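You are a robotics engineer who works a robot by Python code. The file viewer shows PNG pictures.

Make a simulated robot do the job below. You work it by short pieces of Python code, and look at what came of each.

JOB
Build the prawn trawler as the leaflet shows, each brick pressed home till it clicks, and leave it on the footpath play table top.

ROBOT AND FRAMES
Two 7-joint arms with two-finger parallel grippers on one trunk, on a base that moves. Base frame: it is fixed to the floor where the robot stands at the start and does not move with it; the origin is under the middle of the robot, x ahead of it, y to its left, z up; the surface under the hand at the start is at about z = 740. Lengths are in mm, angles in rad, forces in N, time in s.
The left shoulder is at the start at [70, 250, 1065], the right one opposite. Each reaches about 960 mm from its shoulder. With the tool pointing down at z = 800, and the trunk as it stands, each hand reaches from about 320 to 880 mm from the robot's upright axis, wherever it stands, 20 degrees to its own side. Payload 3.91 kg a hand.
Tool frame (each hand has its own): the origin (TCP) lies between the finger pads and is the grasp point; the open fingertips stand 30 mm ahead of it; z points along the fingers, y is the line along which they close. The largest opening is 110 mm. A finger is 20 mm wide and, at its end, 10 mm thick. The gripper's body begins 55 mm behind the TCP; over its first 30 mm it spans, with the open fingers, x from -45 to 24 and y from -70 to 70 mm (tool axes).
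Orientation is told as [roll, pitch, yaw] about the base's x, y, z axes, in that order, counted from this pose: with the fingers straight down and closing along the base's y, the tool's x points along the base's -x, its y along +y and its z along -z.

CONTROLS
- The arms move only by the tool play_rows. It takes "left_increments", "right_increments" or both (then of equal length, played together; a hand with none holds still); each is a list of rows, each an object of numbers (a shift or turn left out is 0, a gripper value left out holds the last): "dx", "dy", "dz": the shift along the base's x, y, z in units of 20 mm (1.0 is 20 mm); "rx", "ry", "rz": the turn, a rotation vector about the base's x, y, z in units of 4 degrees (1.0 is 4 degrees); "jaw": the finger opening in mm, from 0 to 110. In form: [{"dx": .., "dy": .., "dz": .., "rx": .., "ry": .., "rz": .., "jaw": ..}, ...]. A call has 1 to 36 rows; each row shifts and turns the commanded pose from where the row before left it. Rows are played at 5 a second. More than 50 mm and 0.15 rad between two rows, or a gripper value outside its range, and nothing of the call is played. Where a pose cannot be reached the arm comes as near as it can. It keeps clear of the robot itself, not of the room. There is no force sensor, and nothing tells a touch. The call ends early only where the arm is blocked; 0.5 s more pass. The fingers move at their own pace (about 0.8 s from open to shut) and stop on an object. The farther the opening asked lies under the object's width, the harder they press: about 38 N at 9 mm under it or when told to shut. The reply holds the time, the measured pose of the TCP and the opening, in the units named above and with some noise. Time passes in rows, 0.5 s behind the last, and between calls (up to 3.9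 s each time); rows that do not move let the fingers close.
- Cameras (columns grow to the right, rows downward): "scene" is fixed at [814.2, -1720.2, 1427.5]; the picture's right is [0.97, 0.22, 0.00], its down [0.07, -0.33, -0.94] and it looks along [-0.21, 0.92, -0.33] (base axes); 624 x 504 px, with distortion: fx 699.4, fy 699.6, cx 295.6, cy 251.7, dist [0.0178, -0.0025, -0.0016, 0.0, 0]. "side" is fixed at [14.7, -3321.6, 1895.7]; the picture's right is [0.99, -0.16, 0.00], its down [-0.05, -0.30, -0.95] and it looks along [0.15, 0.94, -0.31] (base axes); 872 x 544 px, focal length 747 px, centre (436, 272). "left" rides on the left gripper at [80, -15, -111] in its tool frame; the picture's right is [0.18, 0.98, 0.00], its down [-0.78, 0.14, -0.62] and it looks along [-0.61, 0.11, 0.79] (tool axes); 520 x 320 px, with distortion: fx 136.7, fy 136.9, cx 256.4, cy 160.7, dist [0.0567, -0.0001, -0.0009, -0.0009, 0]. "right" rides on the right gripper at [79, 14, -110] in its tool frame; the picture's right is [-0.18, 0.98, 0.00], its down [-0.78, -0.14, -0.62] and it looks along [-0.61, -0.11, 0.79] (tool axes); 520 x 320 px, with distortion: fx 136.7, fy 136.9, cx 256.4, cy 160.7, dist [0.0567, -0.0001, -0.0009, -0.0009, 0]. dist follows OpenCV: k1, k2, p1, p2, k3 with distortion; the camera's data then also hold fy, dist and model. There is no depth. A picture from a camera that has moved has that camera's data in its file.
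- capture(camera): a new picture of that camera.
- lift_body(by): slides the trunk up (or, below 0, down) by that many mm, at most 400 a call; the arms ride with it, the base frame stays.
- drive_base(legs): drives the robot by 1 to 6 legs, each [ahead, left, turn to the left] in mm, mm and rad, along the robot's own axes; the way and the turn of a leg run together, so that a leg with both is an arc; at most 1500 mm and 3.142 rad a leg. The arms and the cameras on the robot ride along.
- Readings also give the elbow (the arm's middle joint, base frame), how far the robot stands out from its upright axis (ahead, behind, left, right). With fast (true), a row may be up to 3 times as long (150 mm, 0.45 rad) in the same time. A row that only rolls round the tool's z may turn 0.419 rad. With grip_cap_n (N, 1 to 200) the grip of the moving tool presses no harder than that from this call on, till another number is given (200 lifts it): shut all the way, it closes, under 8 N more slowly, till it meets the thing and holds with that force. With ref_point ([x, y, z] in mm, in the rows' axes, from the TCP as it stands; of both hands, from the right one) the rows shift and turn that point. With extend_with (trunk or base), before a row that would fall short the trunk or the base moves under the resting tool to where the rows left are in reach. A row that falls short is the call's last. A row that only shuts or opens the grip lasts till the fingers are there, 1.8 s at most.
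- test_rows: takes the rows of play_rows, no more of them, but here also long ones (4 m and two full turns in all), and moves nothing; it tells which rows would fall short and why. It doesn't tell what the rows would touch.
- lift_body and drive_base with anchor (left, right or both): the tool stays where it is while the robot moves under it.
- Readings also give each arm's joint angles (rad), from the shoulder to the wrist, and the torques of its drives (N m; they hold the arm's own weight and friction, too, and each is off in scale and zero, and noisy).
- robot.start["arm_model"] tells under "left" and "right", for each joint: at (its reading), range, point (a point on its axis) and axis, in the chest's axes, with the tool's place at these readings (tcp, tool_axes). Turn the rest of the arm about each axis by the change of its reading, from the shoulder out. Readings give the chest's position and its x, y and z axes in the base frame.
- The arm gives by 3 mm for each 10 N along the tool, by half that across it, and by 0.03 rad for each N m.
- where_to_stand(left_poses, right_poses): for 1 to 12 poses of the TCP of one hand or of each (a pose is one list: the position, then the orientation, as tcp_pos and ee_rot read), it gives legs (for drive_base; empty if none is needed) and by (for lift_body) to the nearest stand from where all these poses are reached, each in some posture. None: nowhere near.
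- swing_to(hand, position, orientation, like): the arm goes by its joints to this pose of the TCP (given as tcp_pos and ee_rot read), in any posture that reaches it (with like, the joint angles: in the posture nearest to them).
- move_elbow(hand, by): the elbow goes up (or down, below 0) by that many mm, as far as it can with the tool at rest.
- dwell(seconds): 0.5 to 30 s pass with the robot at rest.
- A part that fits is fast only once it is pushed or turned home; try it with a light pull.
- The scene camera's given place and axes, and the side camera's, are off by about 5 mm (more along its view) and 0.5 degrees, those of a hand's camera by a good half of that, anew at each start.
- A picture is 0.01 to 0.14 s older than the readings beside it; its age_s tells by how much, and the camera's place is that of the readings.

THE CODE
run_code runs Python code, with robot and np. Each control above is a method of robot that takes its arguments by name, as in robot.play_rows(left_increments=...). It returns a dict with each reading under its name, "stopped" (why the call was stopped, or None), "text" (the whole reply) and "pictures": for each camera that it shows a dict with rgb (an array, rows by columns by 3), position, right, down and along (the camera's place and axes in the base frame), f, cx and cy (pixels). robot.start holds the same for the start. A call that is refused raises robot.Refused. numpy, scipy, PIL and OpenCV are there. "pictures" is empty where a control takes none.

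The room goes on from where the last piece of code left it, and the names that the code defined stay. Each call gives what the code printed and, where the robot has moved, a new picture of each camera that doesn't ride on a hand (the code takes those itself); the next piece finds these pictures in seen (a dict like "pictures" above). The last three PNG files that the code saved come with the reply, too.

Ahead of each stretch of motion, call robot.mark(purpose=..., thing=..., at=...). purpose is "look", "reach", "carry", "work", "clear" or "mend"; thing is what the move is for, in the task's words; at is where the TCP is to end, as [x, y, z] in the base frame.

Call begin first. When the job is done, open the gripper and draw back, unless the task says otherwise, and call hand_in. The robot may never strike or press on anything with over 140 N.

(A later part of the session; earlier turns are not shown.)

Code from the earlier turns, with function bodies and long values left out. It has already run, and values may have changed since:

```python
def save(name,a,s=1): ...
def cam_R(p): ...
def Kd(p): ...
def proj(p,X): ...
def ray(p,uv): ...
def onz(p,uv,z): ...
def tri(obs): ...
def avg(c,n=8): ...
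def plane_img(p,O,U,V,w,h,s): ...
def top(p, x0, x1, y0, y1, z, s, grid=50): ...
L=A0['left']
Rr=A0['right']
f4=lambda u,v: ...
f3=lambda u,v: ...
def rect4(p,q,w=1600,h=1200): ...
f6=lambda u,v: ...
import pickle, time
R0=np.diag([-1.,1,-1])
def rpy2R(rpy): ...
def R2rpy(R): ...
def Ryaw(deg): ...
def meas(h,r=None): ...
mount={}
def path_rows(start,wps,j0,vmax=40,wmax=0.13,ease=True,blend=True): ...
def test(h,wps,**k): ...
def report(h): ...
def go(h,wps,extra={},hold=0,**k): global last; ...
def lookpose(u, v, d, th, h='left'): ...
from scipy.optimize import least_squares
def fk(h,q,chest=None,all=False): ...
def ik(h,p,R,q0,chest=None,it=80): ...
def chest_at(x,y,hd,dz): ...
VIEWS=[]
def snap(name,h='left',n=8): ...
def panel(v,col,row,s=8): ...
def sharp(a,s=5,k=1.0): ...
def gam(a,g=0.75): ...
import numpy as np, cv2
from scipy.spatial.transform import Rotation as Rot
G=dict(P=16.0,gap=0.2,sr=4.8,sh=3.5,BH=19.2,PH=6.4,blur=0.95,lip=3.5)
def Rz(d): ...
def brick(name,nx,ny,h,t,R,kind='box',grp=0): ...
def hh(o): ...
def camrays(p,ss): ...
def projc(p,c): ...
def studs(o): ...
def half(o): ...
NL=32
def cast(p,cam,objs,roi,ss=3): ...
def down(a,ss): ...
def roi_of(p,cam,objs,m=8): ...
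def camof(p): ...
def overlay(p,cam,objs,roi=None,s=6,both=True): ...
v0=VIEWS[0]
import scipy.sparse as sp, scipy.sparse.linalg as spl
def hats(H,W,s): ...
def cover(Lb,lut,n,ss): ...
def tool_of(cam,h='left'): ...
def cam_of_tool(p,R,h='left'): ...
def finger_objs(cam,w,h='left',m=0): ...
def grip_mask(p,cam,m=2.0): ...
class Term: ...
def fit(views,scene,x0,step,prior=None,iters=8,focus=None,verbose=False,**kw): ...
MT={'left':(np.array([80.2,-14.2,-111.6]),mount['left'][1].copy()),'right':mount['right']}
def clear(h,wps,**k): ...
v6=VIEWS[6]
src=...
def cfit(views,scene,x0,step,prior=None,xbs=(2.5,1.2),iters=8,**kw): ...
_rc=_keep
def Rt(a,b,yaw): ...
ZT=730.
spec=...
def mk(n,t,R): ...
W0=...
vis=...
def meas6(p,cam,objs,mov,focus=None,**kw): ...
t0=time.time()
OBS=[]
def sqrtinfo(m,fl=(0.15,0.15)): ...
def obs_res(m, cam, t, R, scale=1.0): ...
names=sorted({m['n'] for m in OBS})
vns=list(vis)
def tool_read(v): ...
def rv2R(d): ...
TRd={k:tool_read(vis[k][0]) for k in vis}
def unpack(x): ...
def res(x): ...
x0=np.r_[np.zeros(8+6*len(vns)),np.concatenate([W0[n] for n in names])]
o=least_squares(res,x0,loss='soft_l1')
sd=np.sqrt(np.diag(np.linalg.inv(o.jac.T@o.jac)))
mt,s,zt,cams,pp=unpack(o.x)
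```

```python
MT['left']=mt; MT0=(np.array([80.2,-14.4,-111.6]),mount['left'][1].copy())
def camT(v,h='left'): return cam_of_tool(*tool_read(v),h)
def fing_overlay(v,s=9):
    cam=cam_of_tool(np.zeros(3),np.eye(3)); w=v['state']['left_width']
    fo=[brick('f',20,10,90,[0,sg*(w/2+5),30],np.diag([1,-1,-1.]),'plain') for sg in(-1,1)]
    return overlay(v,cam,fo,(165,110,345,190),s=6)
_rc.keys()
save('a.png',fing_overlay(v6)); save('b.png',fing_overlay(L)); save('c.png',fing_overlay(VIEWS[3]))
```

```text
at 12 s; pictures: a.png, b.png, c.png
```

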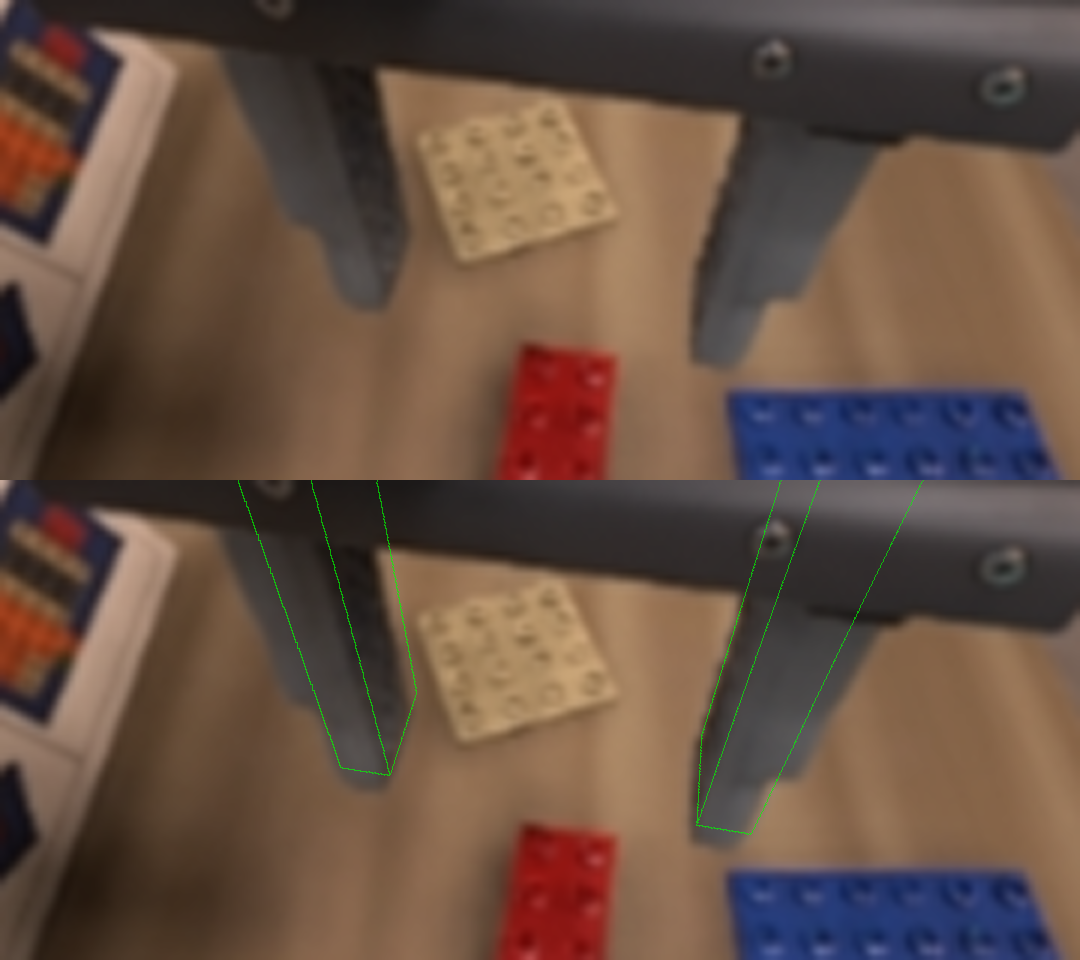

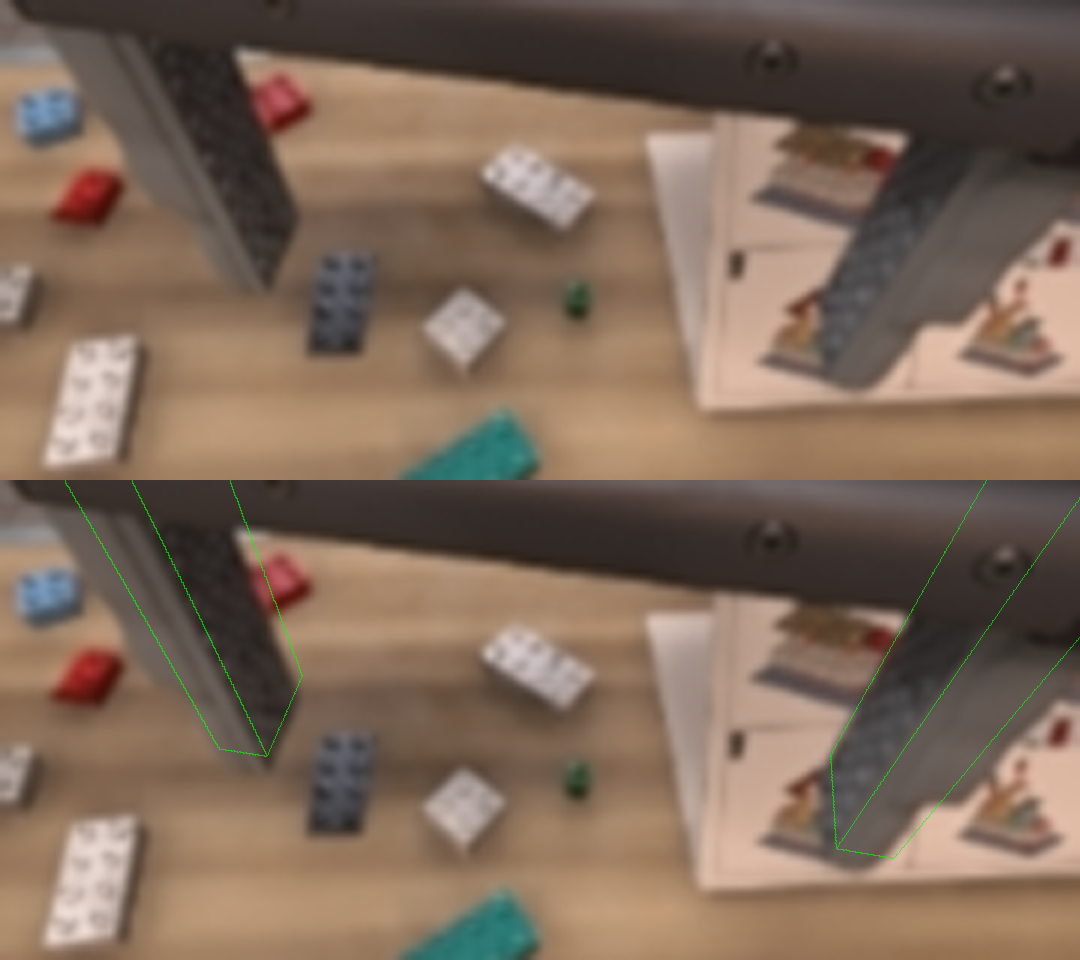

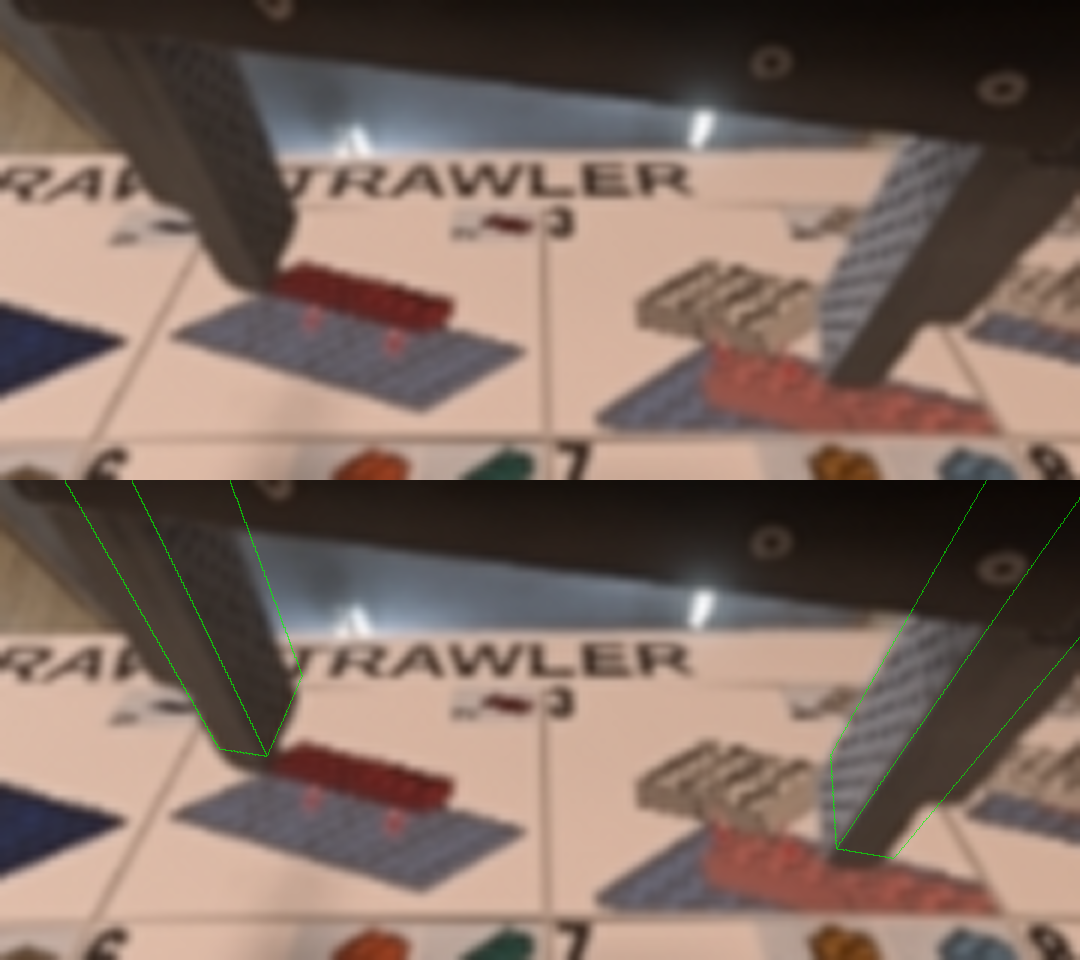

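```python
def fit_fingers(views,x0,prior):
    global grip_mask
    gm0=grip_mask
    def gm(p,cam,m=2):
        w=p['state']['left_width']; Lb,_=cast(p,cam,[brick('f',24,14,18,[0,sg*(w/2+5),32],np.diag([1,-1,-1.]),'plain') for sg in(-1,1)],(0,0,520,320),1)
        return ~(cv2.dilate((Lb>=0).astype(np.uint8),np.ones((5,5),np.uint8))>0)
    def sc(x,k):
        w=views[k]['state']['left_width']
        return (x[:3],MT['left'][1].T),[brick('f',x[3],x[4],40,[0,sg*(w/2+x[4]/2),30],np.diag([1,-1,-1.]),'plain') for sg in(-1,1)]
    grip_mask=gm
    try: out=fit(views,sc,x0,[.5,.5,.7,.7,.5],prior=prior,iters=12)
    finally: grip_mask=gm0
    return out
x,sd,T=fit_fingers([v0,v6,VIEWS[1],VIEWS[3],VIEWS[4],VIEWS[5],L],[81.5,-12,-112.5,20,10],[5,5,5,2,2]); print(x.round(2),sd.round(2),[round(t.rms,1) for t in T])
save('a.png',np.hstack([T[1].show(5)[:1000]])); save('b.png',T[0].show(5))
for v in [v0,v6,VIEWS[1],VIEWS[4],VIEWS[5]]:
    xx,sd,_=fit_fingers([v],np.r_[x[:3],20,10],[5,5,5,.01,.01]); print(v['name'],xx.round(2),sd.round(2))
```

```text
[  82.58  -12.02 -117.35   18.56    8.84] [0.09 0.05 0.2  0.16 0.11] [np.float64(7.7), np.float64(3.4), np.float64(11.2), np.float64(12.7), np.float64(12.8), np.float64(12.7), np.float64(8.6)]
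after drive [  83.2   -12.16 -118.59   20.     10.  ] [0.27 0.19 0.54 0.01 0.01]
above rB [  82.5   -12.11 -116.62   20.     10.  ] [0.23 0.09 0.49 0.01 0.01]
leaf1 [  83.77  -12.38 -119.46   20.     10.  ] [0.19 0.15 0.51 0.01 0.01]
leaf4 [  83.79  -12.24 -118.33   20.     10.  ] [0.18 0.15 0.43 0.01 0.01]
leaf5 [  83.84  -12.46 -118.73   20.     10.  ] [0.21 0.14 0.45 0.01 0.01]
at 12 s; pictures: a.png, b.png
```

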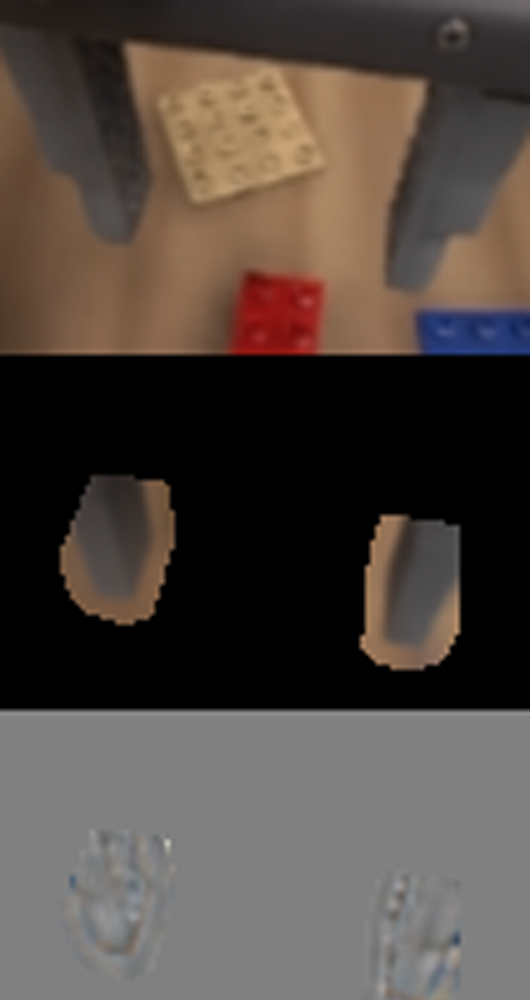

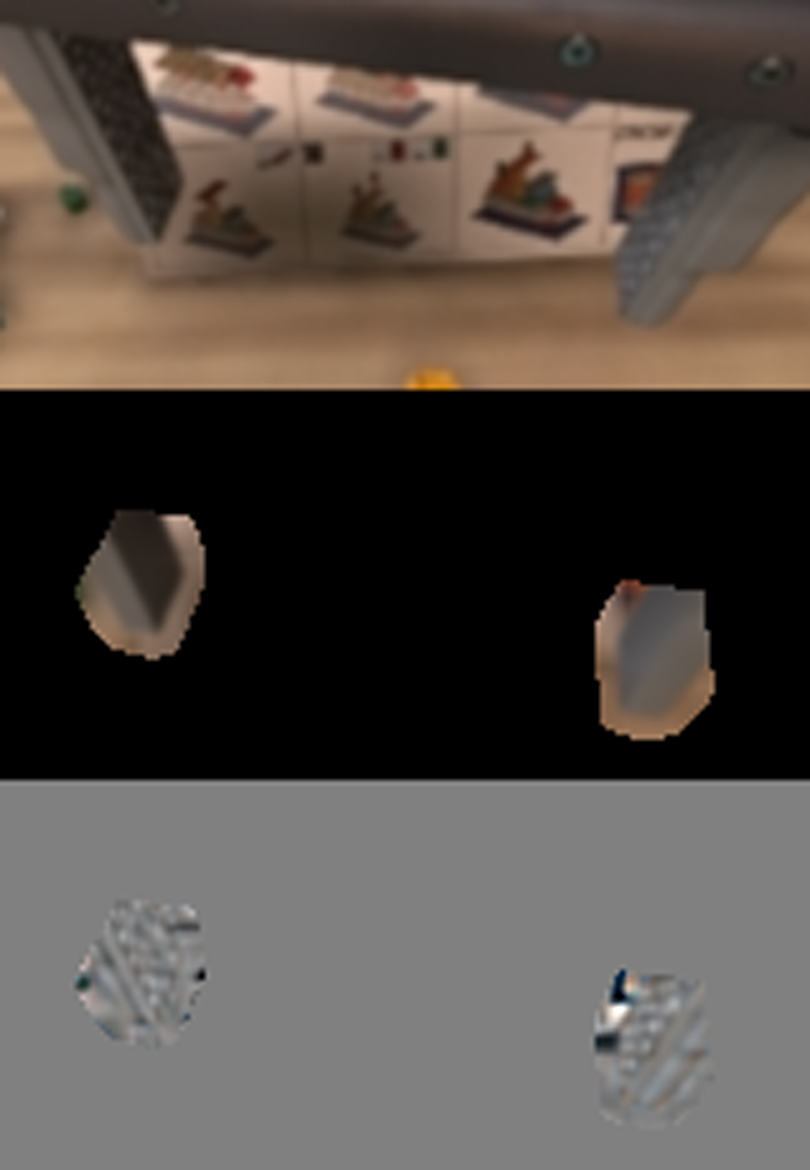

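```python
MT['left']=(np.array([82.8,-12.0,-117.5]),MT['left'][1])
E=rv2R([0.05,0.28,-0.19])
def Rd(yaw): return E.T@Ryaw(yaw)
def camC(v): return cam_of_tool(v['cmd'][0],E@v['cmd'][1])
def locate(v,n,guess,coarse=True,others=[],zsd=3,cam=None,show=None):
    cam=cam or camC(v)
    sc=lambda x,k:(cam,[mk(n,x[:3],Rz(x[3]))]+others)
    ys=1.2 if n!='plate' else .3
    x,sd,T=cfit([v],sc,guess,[.5,.5,.6,ys],prior=[10,10,zsd,15],iters=9,xbs=(2.5,1.2) if coarse else (),focus=[0])
    print(n,x.round(2),'sd',sd.round(2),'rms %.1f'%T[0].rms)
    if show: save(show,T[0].show(5))
    return x
xb=locate(v6,'rB',[503,-352,735,-86]); xp=locate(v6,'plate',[383,-305,735,-76.6])
robot.mark(purpose='reach',thing='red 2x4 brick',at=[round(xb[0]),round(xb[1]),775])
go('left',[(np.array([xb[0],xb[1],805.]),Rd(xb[3]),50)],vmax=35)
v=snap('pre rB')
xb=locate(v,'rB',xb,show='b.png'); xp=locate(v,'plate',xp,show='c.png')
save('a.png',v['rgb'][:200,100:420][::-1,::-1],5)
```

```text
rB [ 503.57 -357.52  732.95  -85.97] sd [0.14 0.21 0.49 0.34] rms 3.7
plate [ 378.84 -302.92  733.94  -76.3 ] sd [0.13 0.1  0.26 0.09] rms 12.3
left t 13.4 pos [ 502.9 -354.9  803.8] err [-0.7  2.6 -1.2] rot err deg [ 0.06  0.17 -0.28] w 49.7 stopped None
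view 7 pre rB mount [  80.3  -15.9 -112.4]
rB [ 503.54 -357.49  732.91  -85.73] sd [0.11 0.21 0.44 0.22] rms 4.2
plate [ 381.2  -301.75  738.74  -76.37] sd [0.12 0.07 0.23 0.08] rms 14.7
at 13 s; pictures: scene, side, b.png, a.png
```

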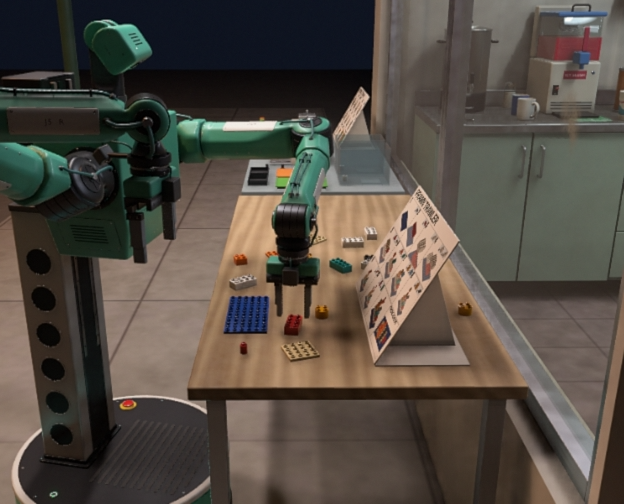

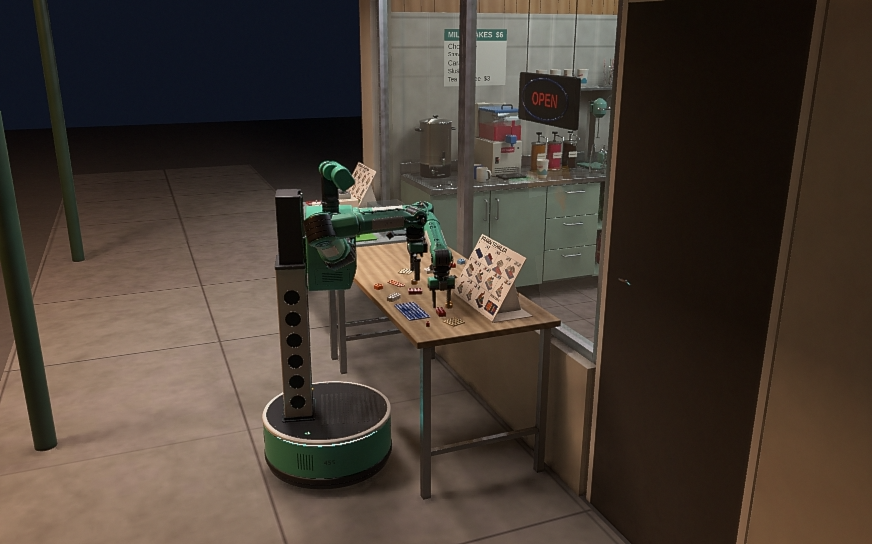

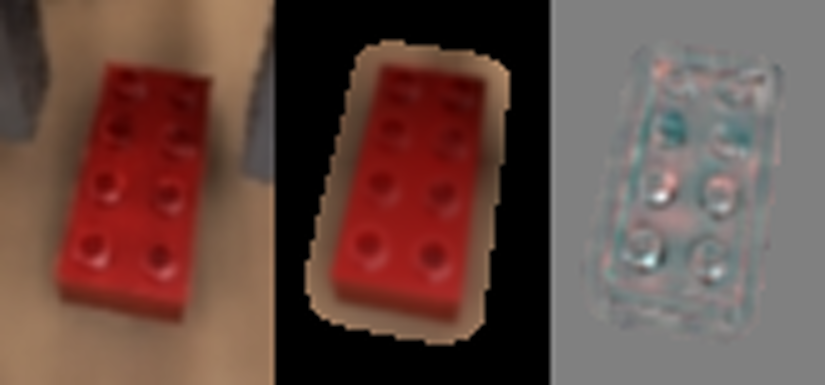

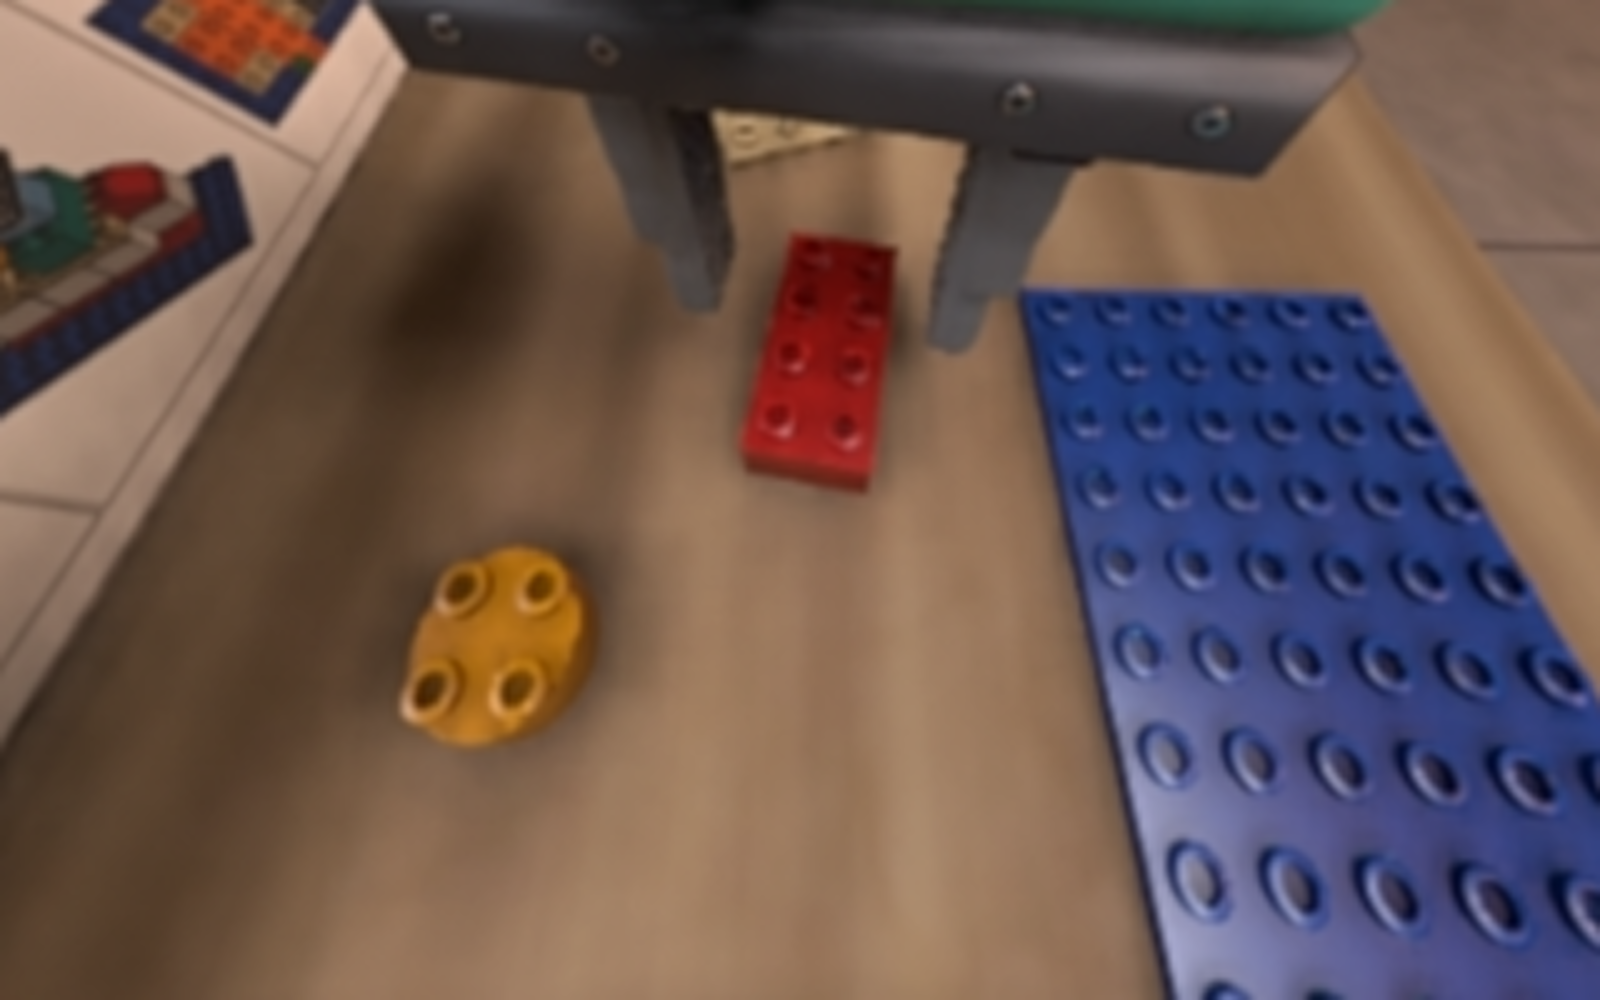

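```python
v7=VIEWS[7]
for v in [v6,v7]:
    cam=camC(v); sc=lambda x,k:(cam,[mk('plate',x[:3],Rt(x[4],x[5],x[3]))])
    x,sd,T=cfit([v],sc,[381.5,-311,735,-76.6,0,0],[.5,.5,.5,.3,.3,.3],iters=10,xbs=()); print(x.round(2),sd.round(2),T[0].rms)
vs=[v6,v7]; Gs=dict(G)
def sc(x,k):
    G['PH']=x[6];G['sr']=x[7];G['ri']=x[8];G['sh']=x[9];G['blur']=x[10];G['gap']=x[11]; G['P']=x[12]
    return camC(vs[k]),[brick('plate',12,6,'PH',[x[0],x[1],x[2]-x[6]],Rt(x[4],x[5],x[3]))]
x,sd,T=fit(vs,sc,[381.5,-311,740,-76.6,0,0,4.8,4.65,3.4,4.6,0.87,0.2,16],[.5,.5,.5,.3,.3,.3,.6,.3,.3,.5,.05,.5,.05],iters=10); print(x.round(2),sd.round(2),[t.rms for t in T]); G.update(Gs)
save('a.png',T[1].show(3))
for n,g in [('rB',[503.5,-357.5,752.1,-85.8]),('yB',[551,-278,753,13.4])]:
    def sc(x,k):
        G['BH']=x[4];G['sr']=x[5];G['ri']=x[6];G['sh']=x[7];G['gap']=x[8]; G['P']=x[9]
        return camC(vs[k]),[mk(n,[x[0],x[1],x[2]-x[4]],Rz(x[3]))]
    x,sd,T=cfit(vs,sc,g+[19.2,4.65,3.4,4.6,0.2,16],[.5,.5,.5,1,.8,.3,.3,.5,.5,.1],prior=[9,9,9,9,3,1,1,1,2,.3],iters=10,xbs=(1.0,)); print(n,x.round(2),sd.round(2),[t.rms for t in T]); G.update(Gs)
    save(n+'.png',T[1].show(6))
```

```text
[ 383.02 -309.8   736.18  -76.74   -0.17   -0.08] [0.05 0.03 0.09 0.03 0.06 0.06] 5.091845262410293
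[ 382.55 -309.81  737.59  -76.35   -0.64   -0.04] [0.06 0.03 0.09 0.03 0.07 0.06] 7.343309233782184
[ 383.88 -309.58  743.46  -76.61   -0.93    0.39    3.91    4.36    3.53    4.9     0.89    1.56   15.87] [0.04 0.02 0.08 0.02 0.05 0.05 0.22 0.03 0.03 0.08 0.01 0.1  0.01] [np.float64(5.482172138091359), np.float64(7.43675105310783)]
rB [ 503.33 -356.95  752.14  -85.71   16.72    3.47    3.02    7.35    1.4    16.41] [0.09 0.16 0.33 0.18 0.73 0.12 0.17 0.32 0.21 0.05] [np.float64(3.3944278193400623), np.float64(3.80353013564009)]
yB [ 552.54 -276.88  754.95   13.58   16.14    4.77    2.9     4.75    0.65   16.21] [0.12 0.05 0.35 0.2  1.72 0.06 0.07 0.28 0.17 0.04] [np.float64(4.410784306376442), np.float64(5.268379983911318)]
at 13 s; pictures: a.png, rB.png, yB.png
```

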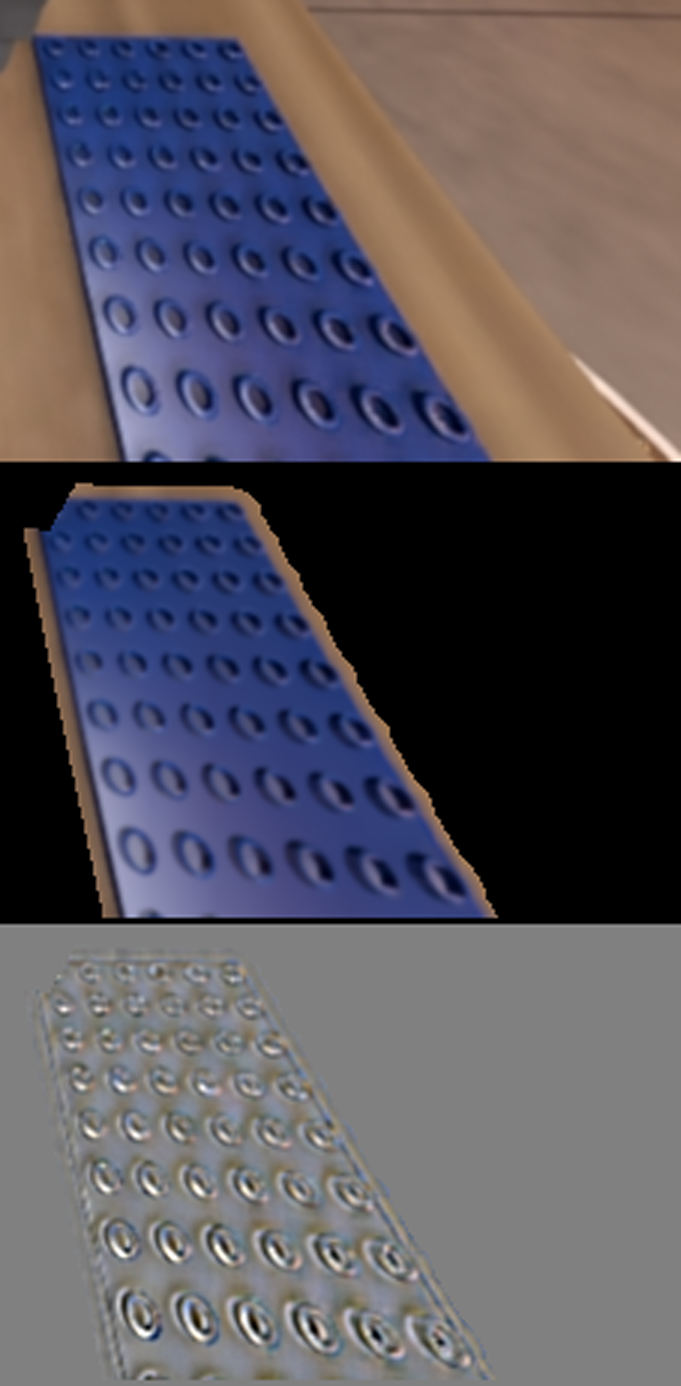

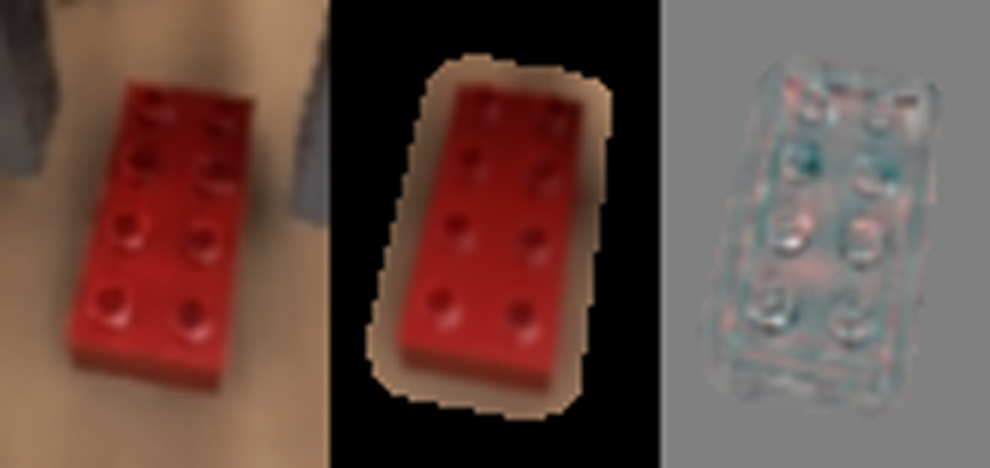

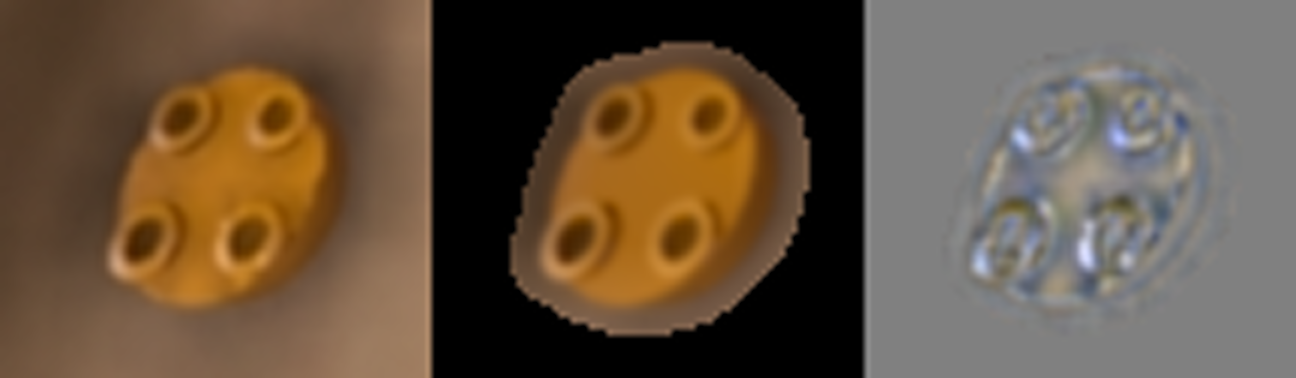

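```python
def edge_prof(v,a,b,w=7):
    a=np.array(a,float);b=np.array(b,float); t=(b-a)/np.linalg.norm(b-a); n=np.array([-t[1],t[0]])
    yy,xx=np.mgrid[:320,:520]; P=np.stack([xx,yy],-1)-a; s=P@t; d=P@n; m=(s>0)&(s<np.linalg.norm(b-a))&(abs(d)<w)
    I=v['f32'][m]; d=d[m]; bins=np.round(d*2)/2
    return [(k,I[bins==k].mean(0).round(0)) for k in np.unique(bins)]
cam=camC(v7); pc={'position':cam[0],'right':cam[1][0],'down':cam[1][1],'along':cam[1][2],'f':v7['f'],'fy':v7['fy'],'cx':v7['cx'],'cy':v7['cy'],'dist':v7['dist']}
Rb=Rz(-85.75); c=np.array([503.5,-357.5,752.1])
for sg in(-1,1):
    a,b=proj(pc,[c+Rb@[-28,sg*15.9,0],c+Rb@[10,sg*15.9,0]])
    print('red side',sg); print(' '.join('%.1f:%s'%(k,i.astype(int).tolist()) for k,i in edge_prof(v7,a,b,5)))
Rb=Rz(-76.5); c=np.array([382.8,-309.8,741.5])
a,b=proj(pc,[c+Rb@[95.9,-30,0],c+Rb@[95.9,30,0]])
print('plate end'); print(' '.join('%.1f:%s'%(k,i.astype(int).tolist()) for k,i in edge_prof(v7,a,b,5)))
q=robot.capture(camera='left')['pictures']['left']['rgb']; print('noise',(q-v7['f32'])[20:60,220:260].std())
save('a.png',cv2.resize(v7['rgb'][0:110,95:200][::-1,::-1],None,fx=10,fy=10,interpolation=cv2.INTER_LANCZOS4))
save('b.png',cv2.resize(v7['rgb'][40:165,230:350][::-1,::-1],None,fx=10,fy=10,interpolation=cv2.INTER_LANCZOS4))
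```

```text
red side -1
-5.0:[121, 22, 20] -4.5:[133, 29, 28] -4.0:[139, 35, 33] -3.5:[141, 31, 28] -3.0:[140, 34, 31] -2.5:[140, 28, 25] -2.0:[136, 29, 26] -1.5:[136, 28, 24] -1.0:[128, 30, 25] -0.5:[130, 38, 31] 0.0:[119, 42, 34] 0.5:[119, 53, 42] 1.0:[110, 59, 46] 1.5:[107, 65, 50] 2.0:[100, 68, 52] 2.5:[102, 73, 56] 3.0:[100, 75, 57] 3.5:[104, 79, 61] 4.0:[107, 82, 63] 4.5:[108, 83, 64] 5.0:[115, 89, 69]
red side 1
-5.0:[109, 83, 63] -4.5:[106, 81, 62] -4.0:[105, 80, 61] -3.5:[100, 76, 58] -3.0:[99, 74, 57] -2.5:[96, 71, 54] -2.0:[96, 67, 51] -1.5:[99, 64, 49] -1.0:[102, 59, 45] -0.5:[109, 54, 42] 0.0:[116, 45, 36] 0.5:[119, 37, 29] 1.0:[126, 31, 25] 1.5:[131, 26, 22] 2.0:[136, 26, 22] 2.5:[138, 25, 22] 3.0:[141, 26, 23] 3.5:[134, 22, 20] 4.0:[134, 22, 19] 4.5:[128, 19, 17] 5.0:[127, 18, 15]
plate end
-5.0:[38, 56, 110] -4.5:[34, 51, 104] -4.0:[30, 48, 100] -3.5:[28, 46, 99] -3.0:[26, 45, 96] -2.5:[25, 45, 99] -2.0:[26, 44, 96] -1.5:[31, 50, 105] -1.0:[35, 48, 97] -0.5:[47, 59, 107] 0.0:[62, 64, 99] 0.5:[78, 75, 105] 1.0:[100, 87, 100] 1.5:[114, 96, 100] 2.0:[124, 100, 92] 2.5:[129, 102, 87] 3.0:[133, 103, 82] 3.5:[134, 103, 79] 4.0:[137, 105, 79] 4.5:[137, 105, 78] 5.0:[132, 100, 75]
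noise 1.7407373
at 13 s; pictures: a.png, b.png
```

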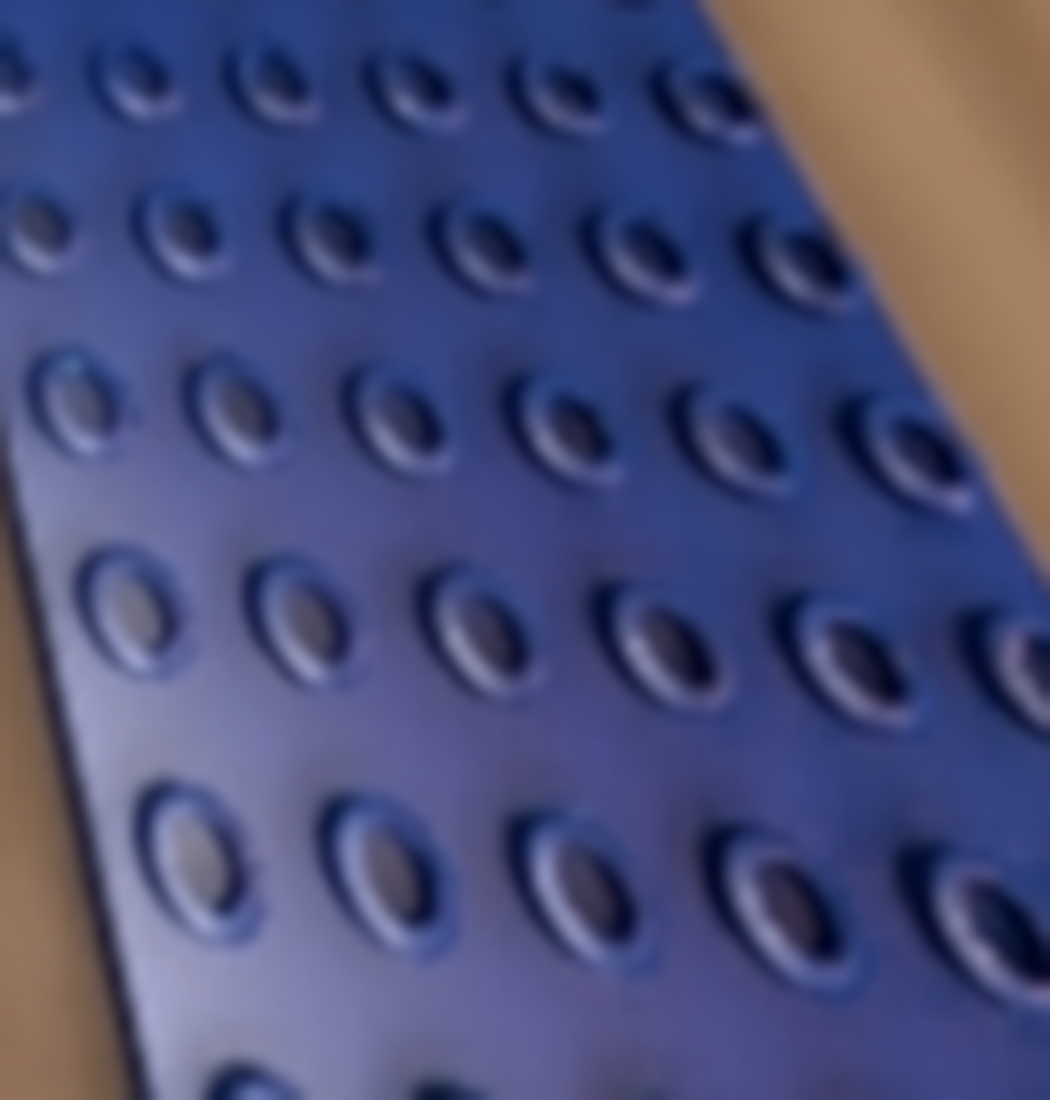

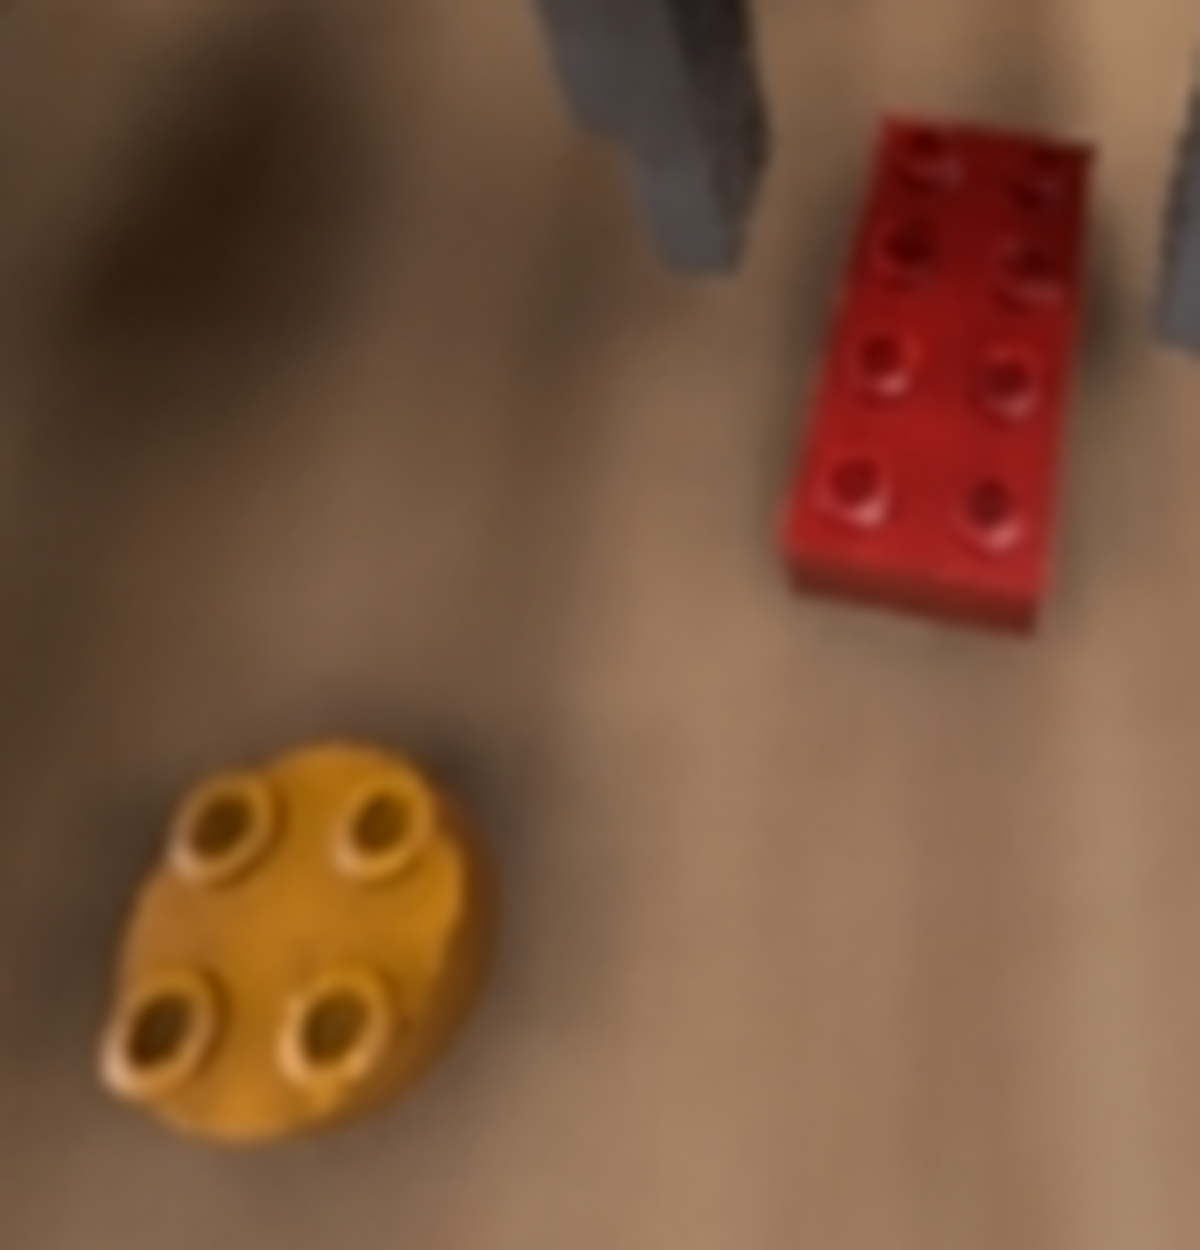

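```python
src=src.replace("NL=40","NL=52").replace("xb=0.0,","xb=0.0,hd=4.5,cblur=1.35,")
src=src.replace("f=np.where(side,8+((ang+np.pi)/(2*np.pi)*8).astype(int)%8,6)","sg=((ang+np.pi)/(2*np.pi)*8).astype(int)%8; rr=(o[0]-s[0]+t*d[s2][...,0])**2+(o[1]-s[1]+t*d[s2][...,1])**2\n                f=np.where(side,8,np.where(rr>((G['sr']+G['ri'])/2)**2,36,44))+sg")
src=src.replace("oo[2]+tb*dd[...,2]<h,7","oo[2]+tb*dd[...,2]<h+G['sh']-G['hd'],7")
_keep=_rc; exec(src); _rc=_keep; open('rend.py','w').write(src)
src3=r'''
YC=np.array([[0.299,0.587,0.114],[-0.1687,-0.3313,0.5],[0.5,-0.4187,-0.0813]],np.float32)
def cover0(Lb,lut,n,ss):
    H,W=Lb.shape[0]//ss,Lb.shape[1]//ss
    pix=(np.arange(H*ss)//ss)[:,None]*W+(np.arange(W*ss)//ss)[None,:]
    return np.bincount((lut[Lb+1].astype(np.int64)*(H*W)+pix).ravel(),minlength=n*H*W).astype(np.float32).reshape(n,H,W)/ss**2
def gb(a,s): return cv2.GaussianBlur(a,(0,0),float(np.hypot(s,G['xb'])),borderType=cv2.BORDER_REPLICATE)
class Term:
    def __init__(s,p,cam,objs,focus=None,band=5,ss=3,extra=None,hs=22,chans='YC',roi=None):
        s.p=p;s.ss=ss;s.band=band;s.hs=hs;s.chans=chans
        s.focus=list(range(len(objs))) if focus is None else focus
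        s.roi=roi or roi_of(p,cam,[objs[i] for i in s.focus],band+6); u0,v0,u1,v1=s.roi
        if p['f']<200: v1=min(v1,200); s.roi=(u0,v0,u1,v1)
        s.ok=(u1-u0>8 and v1-v0>8)
        if not s.ok: return
        gm=grip_mask(p,cam); gm[:2]=1;gm[-2:]=1;gm[:,:2]=1;gm[:,-2:]=1
        if extra is not None: gm|=extra
        s.valid=~gm[v0:v1,u0:u1]
        a=p.get('f32',p['rgb']).astype(np.float32)
        if G['xb']>0: a=cv2.GaussianBlur(a,(0,0),G['xb'])
        s.I=a[v0:v1,u0:u1].reshape(-1,3)@YC.T
        s.H,s.W=v1-v0,u1-u0; s.h1=hats(s.H,s.W,hs); s.h0=hats(s.H,s.W,9); s.w={}
    def lin(s,cam,objs):
        Lb,_=cast(s.p,cam,objs,s.roi,s.ss); labs=np.nonzero(np.bincount(Lb.ravel()+1))[0]-1; s.labs=labs
        lut=np.zeros(len(objs)*NL+1,int)
        for k in range(len(objs)):
            mine=np.nonzero(labs//NL==k)[0]
            if len(mine): lut[k*NL+1:(k+1)*NL+1]=mine[0]
        lut[labs+1]=np.arange(len(labs)); s.lut=lut
        c0=cover0(Lb,lut,len(labs),s.ss)
        fm=c0[np.isin(labs//NL,s.focus)].sum(0)
        k=cv2.getStructuringElement(cv2.MORPH_ELLIPSE,(2*s.band+1,)*2)
        sel=((cv2.dilate((fm>.5).astype(np.uint8),k)>0)&s.valid).ravel(); s.sel=np.nonzero(sel)[0]
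        if len(s.sel)<30: return False
        ao=cv2.GaussianBlur(c0[labs>=0].sum(0),(0,0),3.5).ravel()[s.sel]
        h1=s.h1[s.sel];h0=s.h0[s.sel]; n=len(s.sel); one=sp.csr_matrix(np.ones((n,1)))
        blocks=[]
        for k in np.unique(labs//NL):
            ii=np.nonzero(labs//NL==k)[0]; blocks.append((ii,one,1e-5))
            if k>=0: blocks.append((ii,h1,0.02))
        for i,l in enumerate(labs):
            if l<0: blocks+=[([i],h0,0.05),([i],h1,0.01),([i],h1.multiply(ao[:,None]).tocsr(),0.03)]
            else:
                blocks+=[([i],one,0.02),([i],h1,0.08)]
                if l%NL==0: blocks.append(([i],h0,0.3))
        s.sub={}
        for ch in s.chans:
            bl=G['blur'] if ch=='Y' else G['cblur']; I=s.I[s.sel][:,:1] if ch=='Y' else s.I[s.sel][:,1:]
            cs=np.stack([gb(c,bl).ravel()[s.sel] for c in c0]); rr=[];cc_=[];vv=[];rid=[];keep=[];o=0
            for ii,M,lam in blocks:
                cc=cs[ii].sum(0); nz=np.nonzero(cc>1e-3)[0]; kN=len(M.indices)//n if len(M.indices)%n==0 else None
                Mi=M[nz].tocoo(); kk,inv=np.unique(Mi.col,return_inverse=True)
                rr.append(nz[Mi.row]);cc_.append(inv+o);vv.append(Mi.data*cc[nz][Mi.row]); o+=len(kk); rid+=[lam]*len(kk); keep.append(kk)
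            B=sp.csr_matrix((np.concatenate(vv),(np.concatenate(rr),np.concatenate(cc_))),shape=(n,o)); rid=np.array(rid)
            first=ch not in s.w; w=np.ones(n) if first else s.w[ch][s.sel]
            for it in range(2 if first else 1):
                Bw=B.multiply(w[:,None]).tocsr(); A=(Bw.T@B).toarray(); A[np.diag_indices(o)]+=rid
                cf=sla.cho_factor(A,check_finite=False,overwrite_a=True); co=sla.cho_solve(cf,Bw.T@I,check_finite=False); res=I-B@co
                e=np.sqrt((res**2).mean(1)); sc=max(1.5,2.5*np.percentile(e,75)); wu=w; w=1/(1+(e/sc)**2)
            s.w[ch]=np.ones(s.H*s.W); s.w[ch][s.sel]=w
            F=np.zeros((len(labs),n,I.shape[1]),np.float32); o=0
            for (ii,M,lam),kk in zip(blocks,keep):
                if len(kk):
                    z=np.zeros((M.shape[1],I.shape[1])); z[kk]=co[o:o+len(kk)]; F[ii]+=(M@z)[None]
                o+=len(kk)
            s.sub[ch]=dict(B=B,Bw=Bw,cf=cf,res=res,w=wu,F=F,bl=bl,sig2=(wu[:,None]*res**2).sum()/(res.shape[1]*wu.sum())*(bl/0.87)**2)
        s.rms=float(np.sqrt((s.sub[s.chans[0]]['res']**2).mean())); s.rmsc=float(np.sqrt((s.sub[s.chans[-1]]['res']**2).mean())); return True
    def img(s,cam,objs):
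        Lb,_=cast(s.p,cam,objs,s.roi,s.ss); c0=cover0(Lb,s.lut,len(s.labs),s.ss); out=[]
        for ch in s.chans:
            bl=G['blur'] if ch=='Y' else G['cblur']
            out.append(np.einsum('ln,lnc->nc',np.stack([gb(c,bl).ravel()[s.sel] for c in c0]),s.sub[ch]['F']))
        return np.concatenate(out,1)
    def normal(s,Js):
        Ja=np.stack(Js,-1); Hs=0;gs=0;o=0
        for ch in s.chans:
            u=s.sub[ch]; nc=u['res'].shape[1]; J=Ja[:,o:o+nc]; o+=nc; n,_,k=J.shape; Jf=J.reshape(n,-1)
            Jp=(Jf-u['B']@sla.cho_solve(u['cf'],u['Bw'].T@Jf,check_finite=False)).reshape(n*nc,k); w=np.repeat(u['w'],nc)[:,None]; J=J.reshape(n*nc,k)
            v=u['sig2']*12; Hs=Hs+(J*w).T@Jp/v; gs=gs+(J*w).T@u['res'].ravel()/v
        return (Hs+Hs.T)/2,gs
    def show(s,z=4):
        res=np.zeros((len(s.sel),3))
        if 'Y' in s.sub: res[:,:1]=s.sub['Y']['res']
        if 'C' in s.sub: res[:,1:]=s.sub['C']['res']
        iv=np.linalg.inv(YC).T; res=res@iv; I=s.I@iv
        a=np.zeros((s.H*s.W,3));b=a.copy()+128; a[s.sel]=I[s.sel]-res; b[s.sel]=128+3*res
        ims=[np.clip(x,0,255).astype(np.uint8).reshape(s.H,s.W,3)[::-1,::-1] for x in (I,a,b)]
        im=np.hstack(ims) if s.W<1.2*s.H else np.vstack(ims); z=min(z,1700/max(im.shape[:2]))
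        return cv2.resize(im,None,fx=z,fy=z,interpolation=cv2.INTER_CUBIC)
'''
import scipy.linalg as sla
exec(src3); open('fit3.py','w').write(src3)
G.update(PH=4.8,sr=4.7,ri=3.2,sh=4.6,hd=4.5,blur=0.87,gamma=1); Gs=dict(G)
t0=time.time()
def sc(x,k):
    G['PH']=x[6];G['sr']=x[7];G['ri']=x[8];G['sh']=x[9];G['blur']=x[10];G['gap']=x[11]; G['P']=x[12]; G['cblur']=x[13]; G['hd']=x[14]
    return camC(vs[k]),[brick('plate',12,6,'PH',[x[0],x[1],x[2]-x[6]],Rt(x[4],x[5],x[3]))]
x,sd,T=fit(vs,sc,[382.8,-309.8,741.3,-76.6,0,0,4.8,4.7,3.2,4.6,0.87,0.2,16,1.35,4.5],[.5,.5,.5,.3,.3,.3,.6,.3,.3,.5,.05,.5,.05,.1,.6],iters=9); print(x.round(2),sd.round(2),[(t.rms,t.rmsc) for t in T],time.time()-t0); G.update(Gs)
save('a.png',T[1].show(3))
```

```text
[ 383.41 -309.68  743.88  -76.33   -0.53    0.06    5.4     5.26    2.45    3.15    0.73    0.94   15.96    1.34    2.84] [0.03 0.02 0.05 0.02 0.03 0.03 0.15 0.02 0.02 0.04 0.01 0.05 0.   0.02 0.09] [(3.428341656955752, 0.6467623670452227), (3.909973704061556, 0.7263074828564446)] 47.31526732444763
at 13 s; pictures: a.png
```

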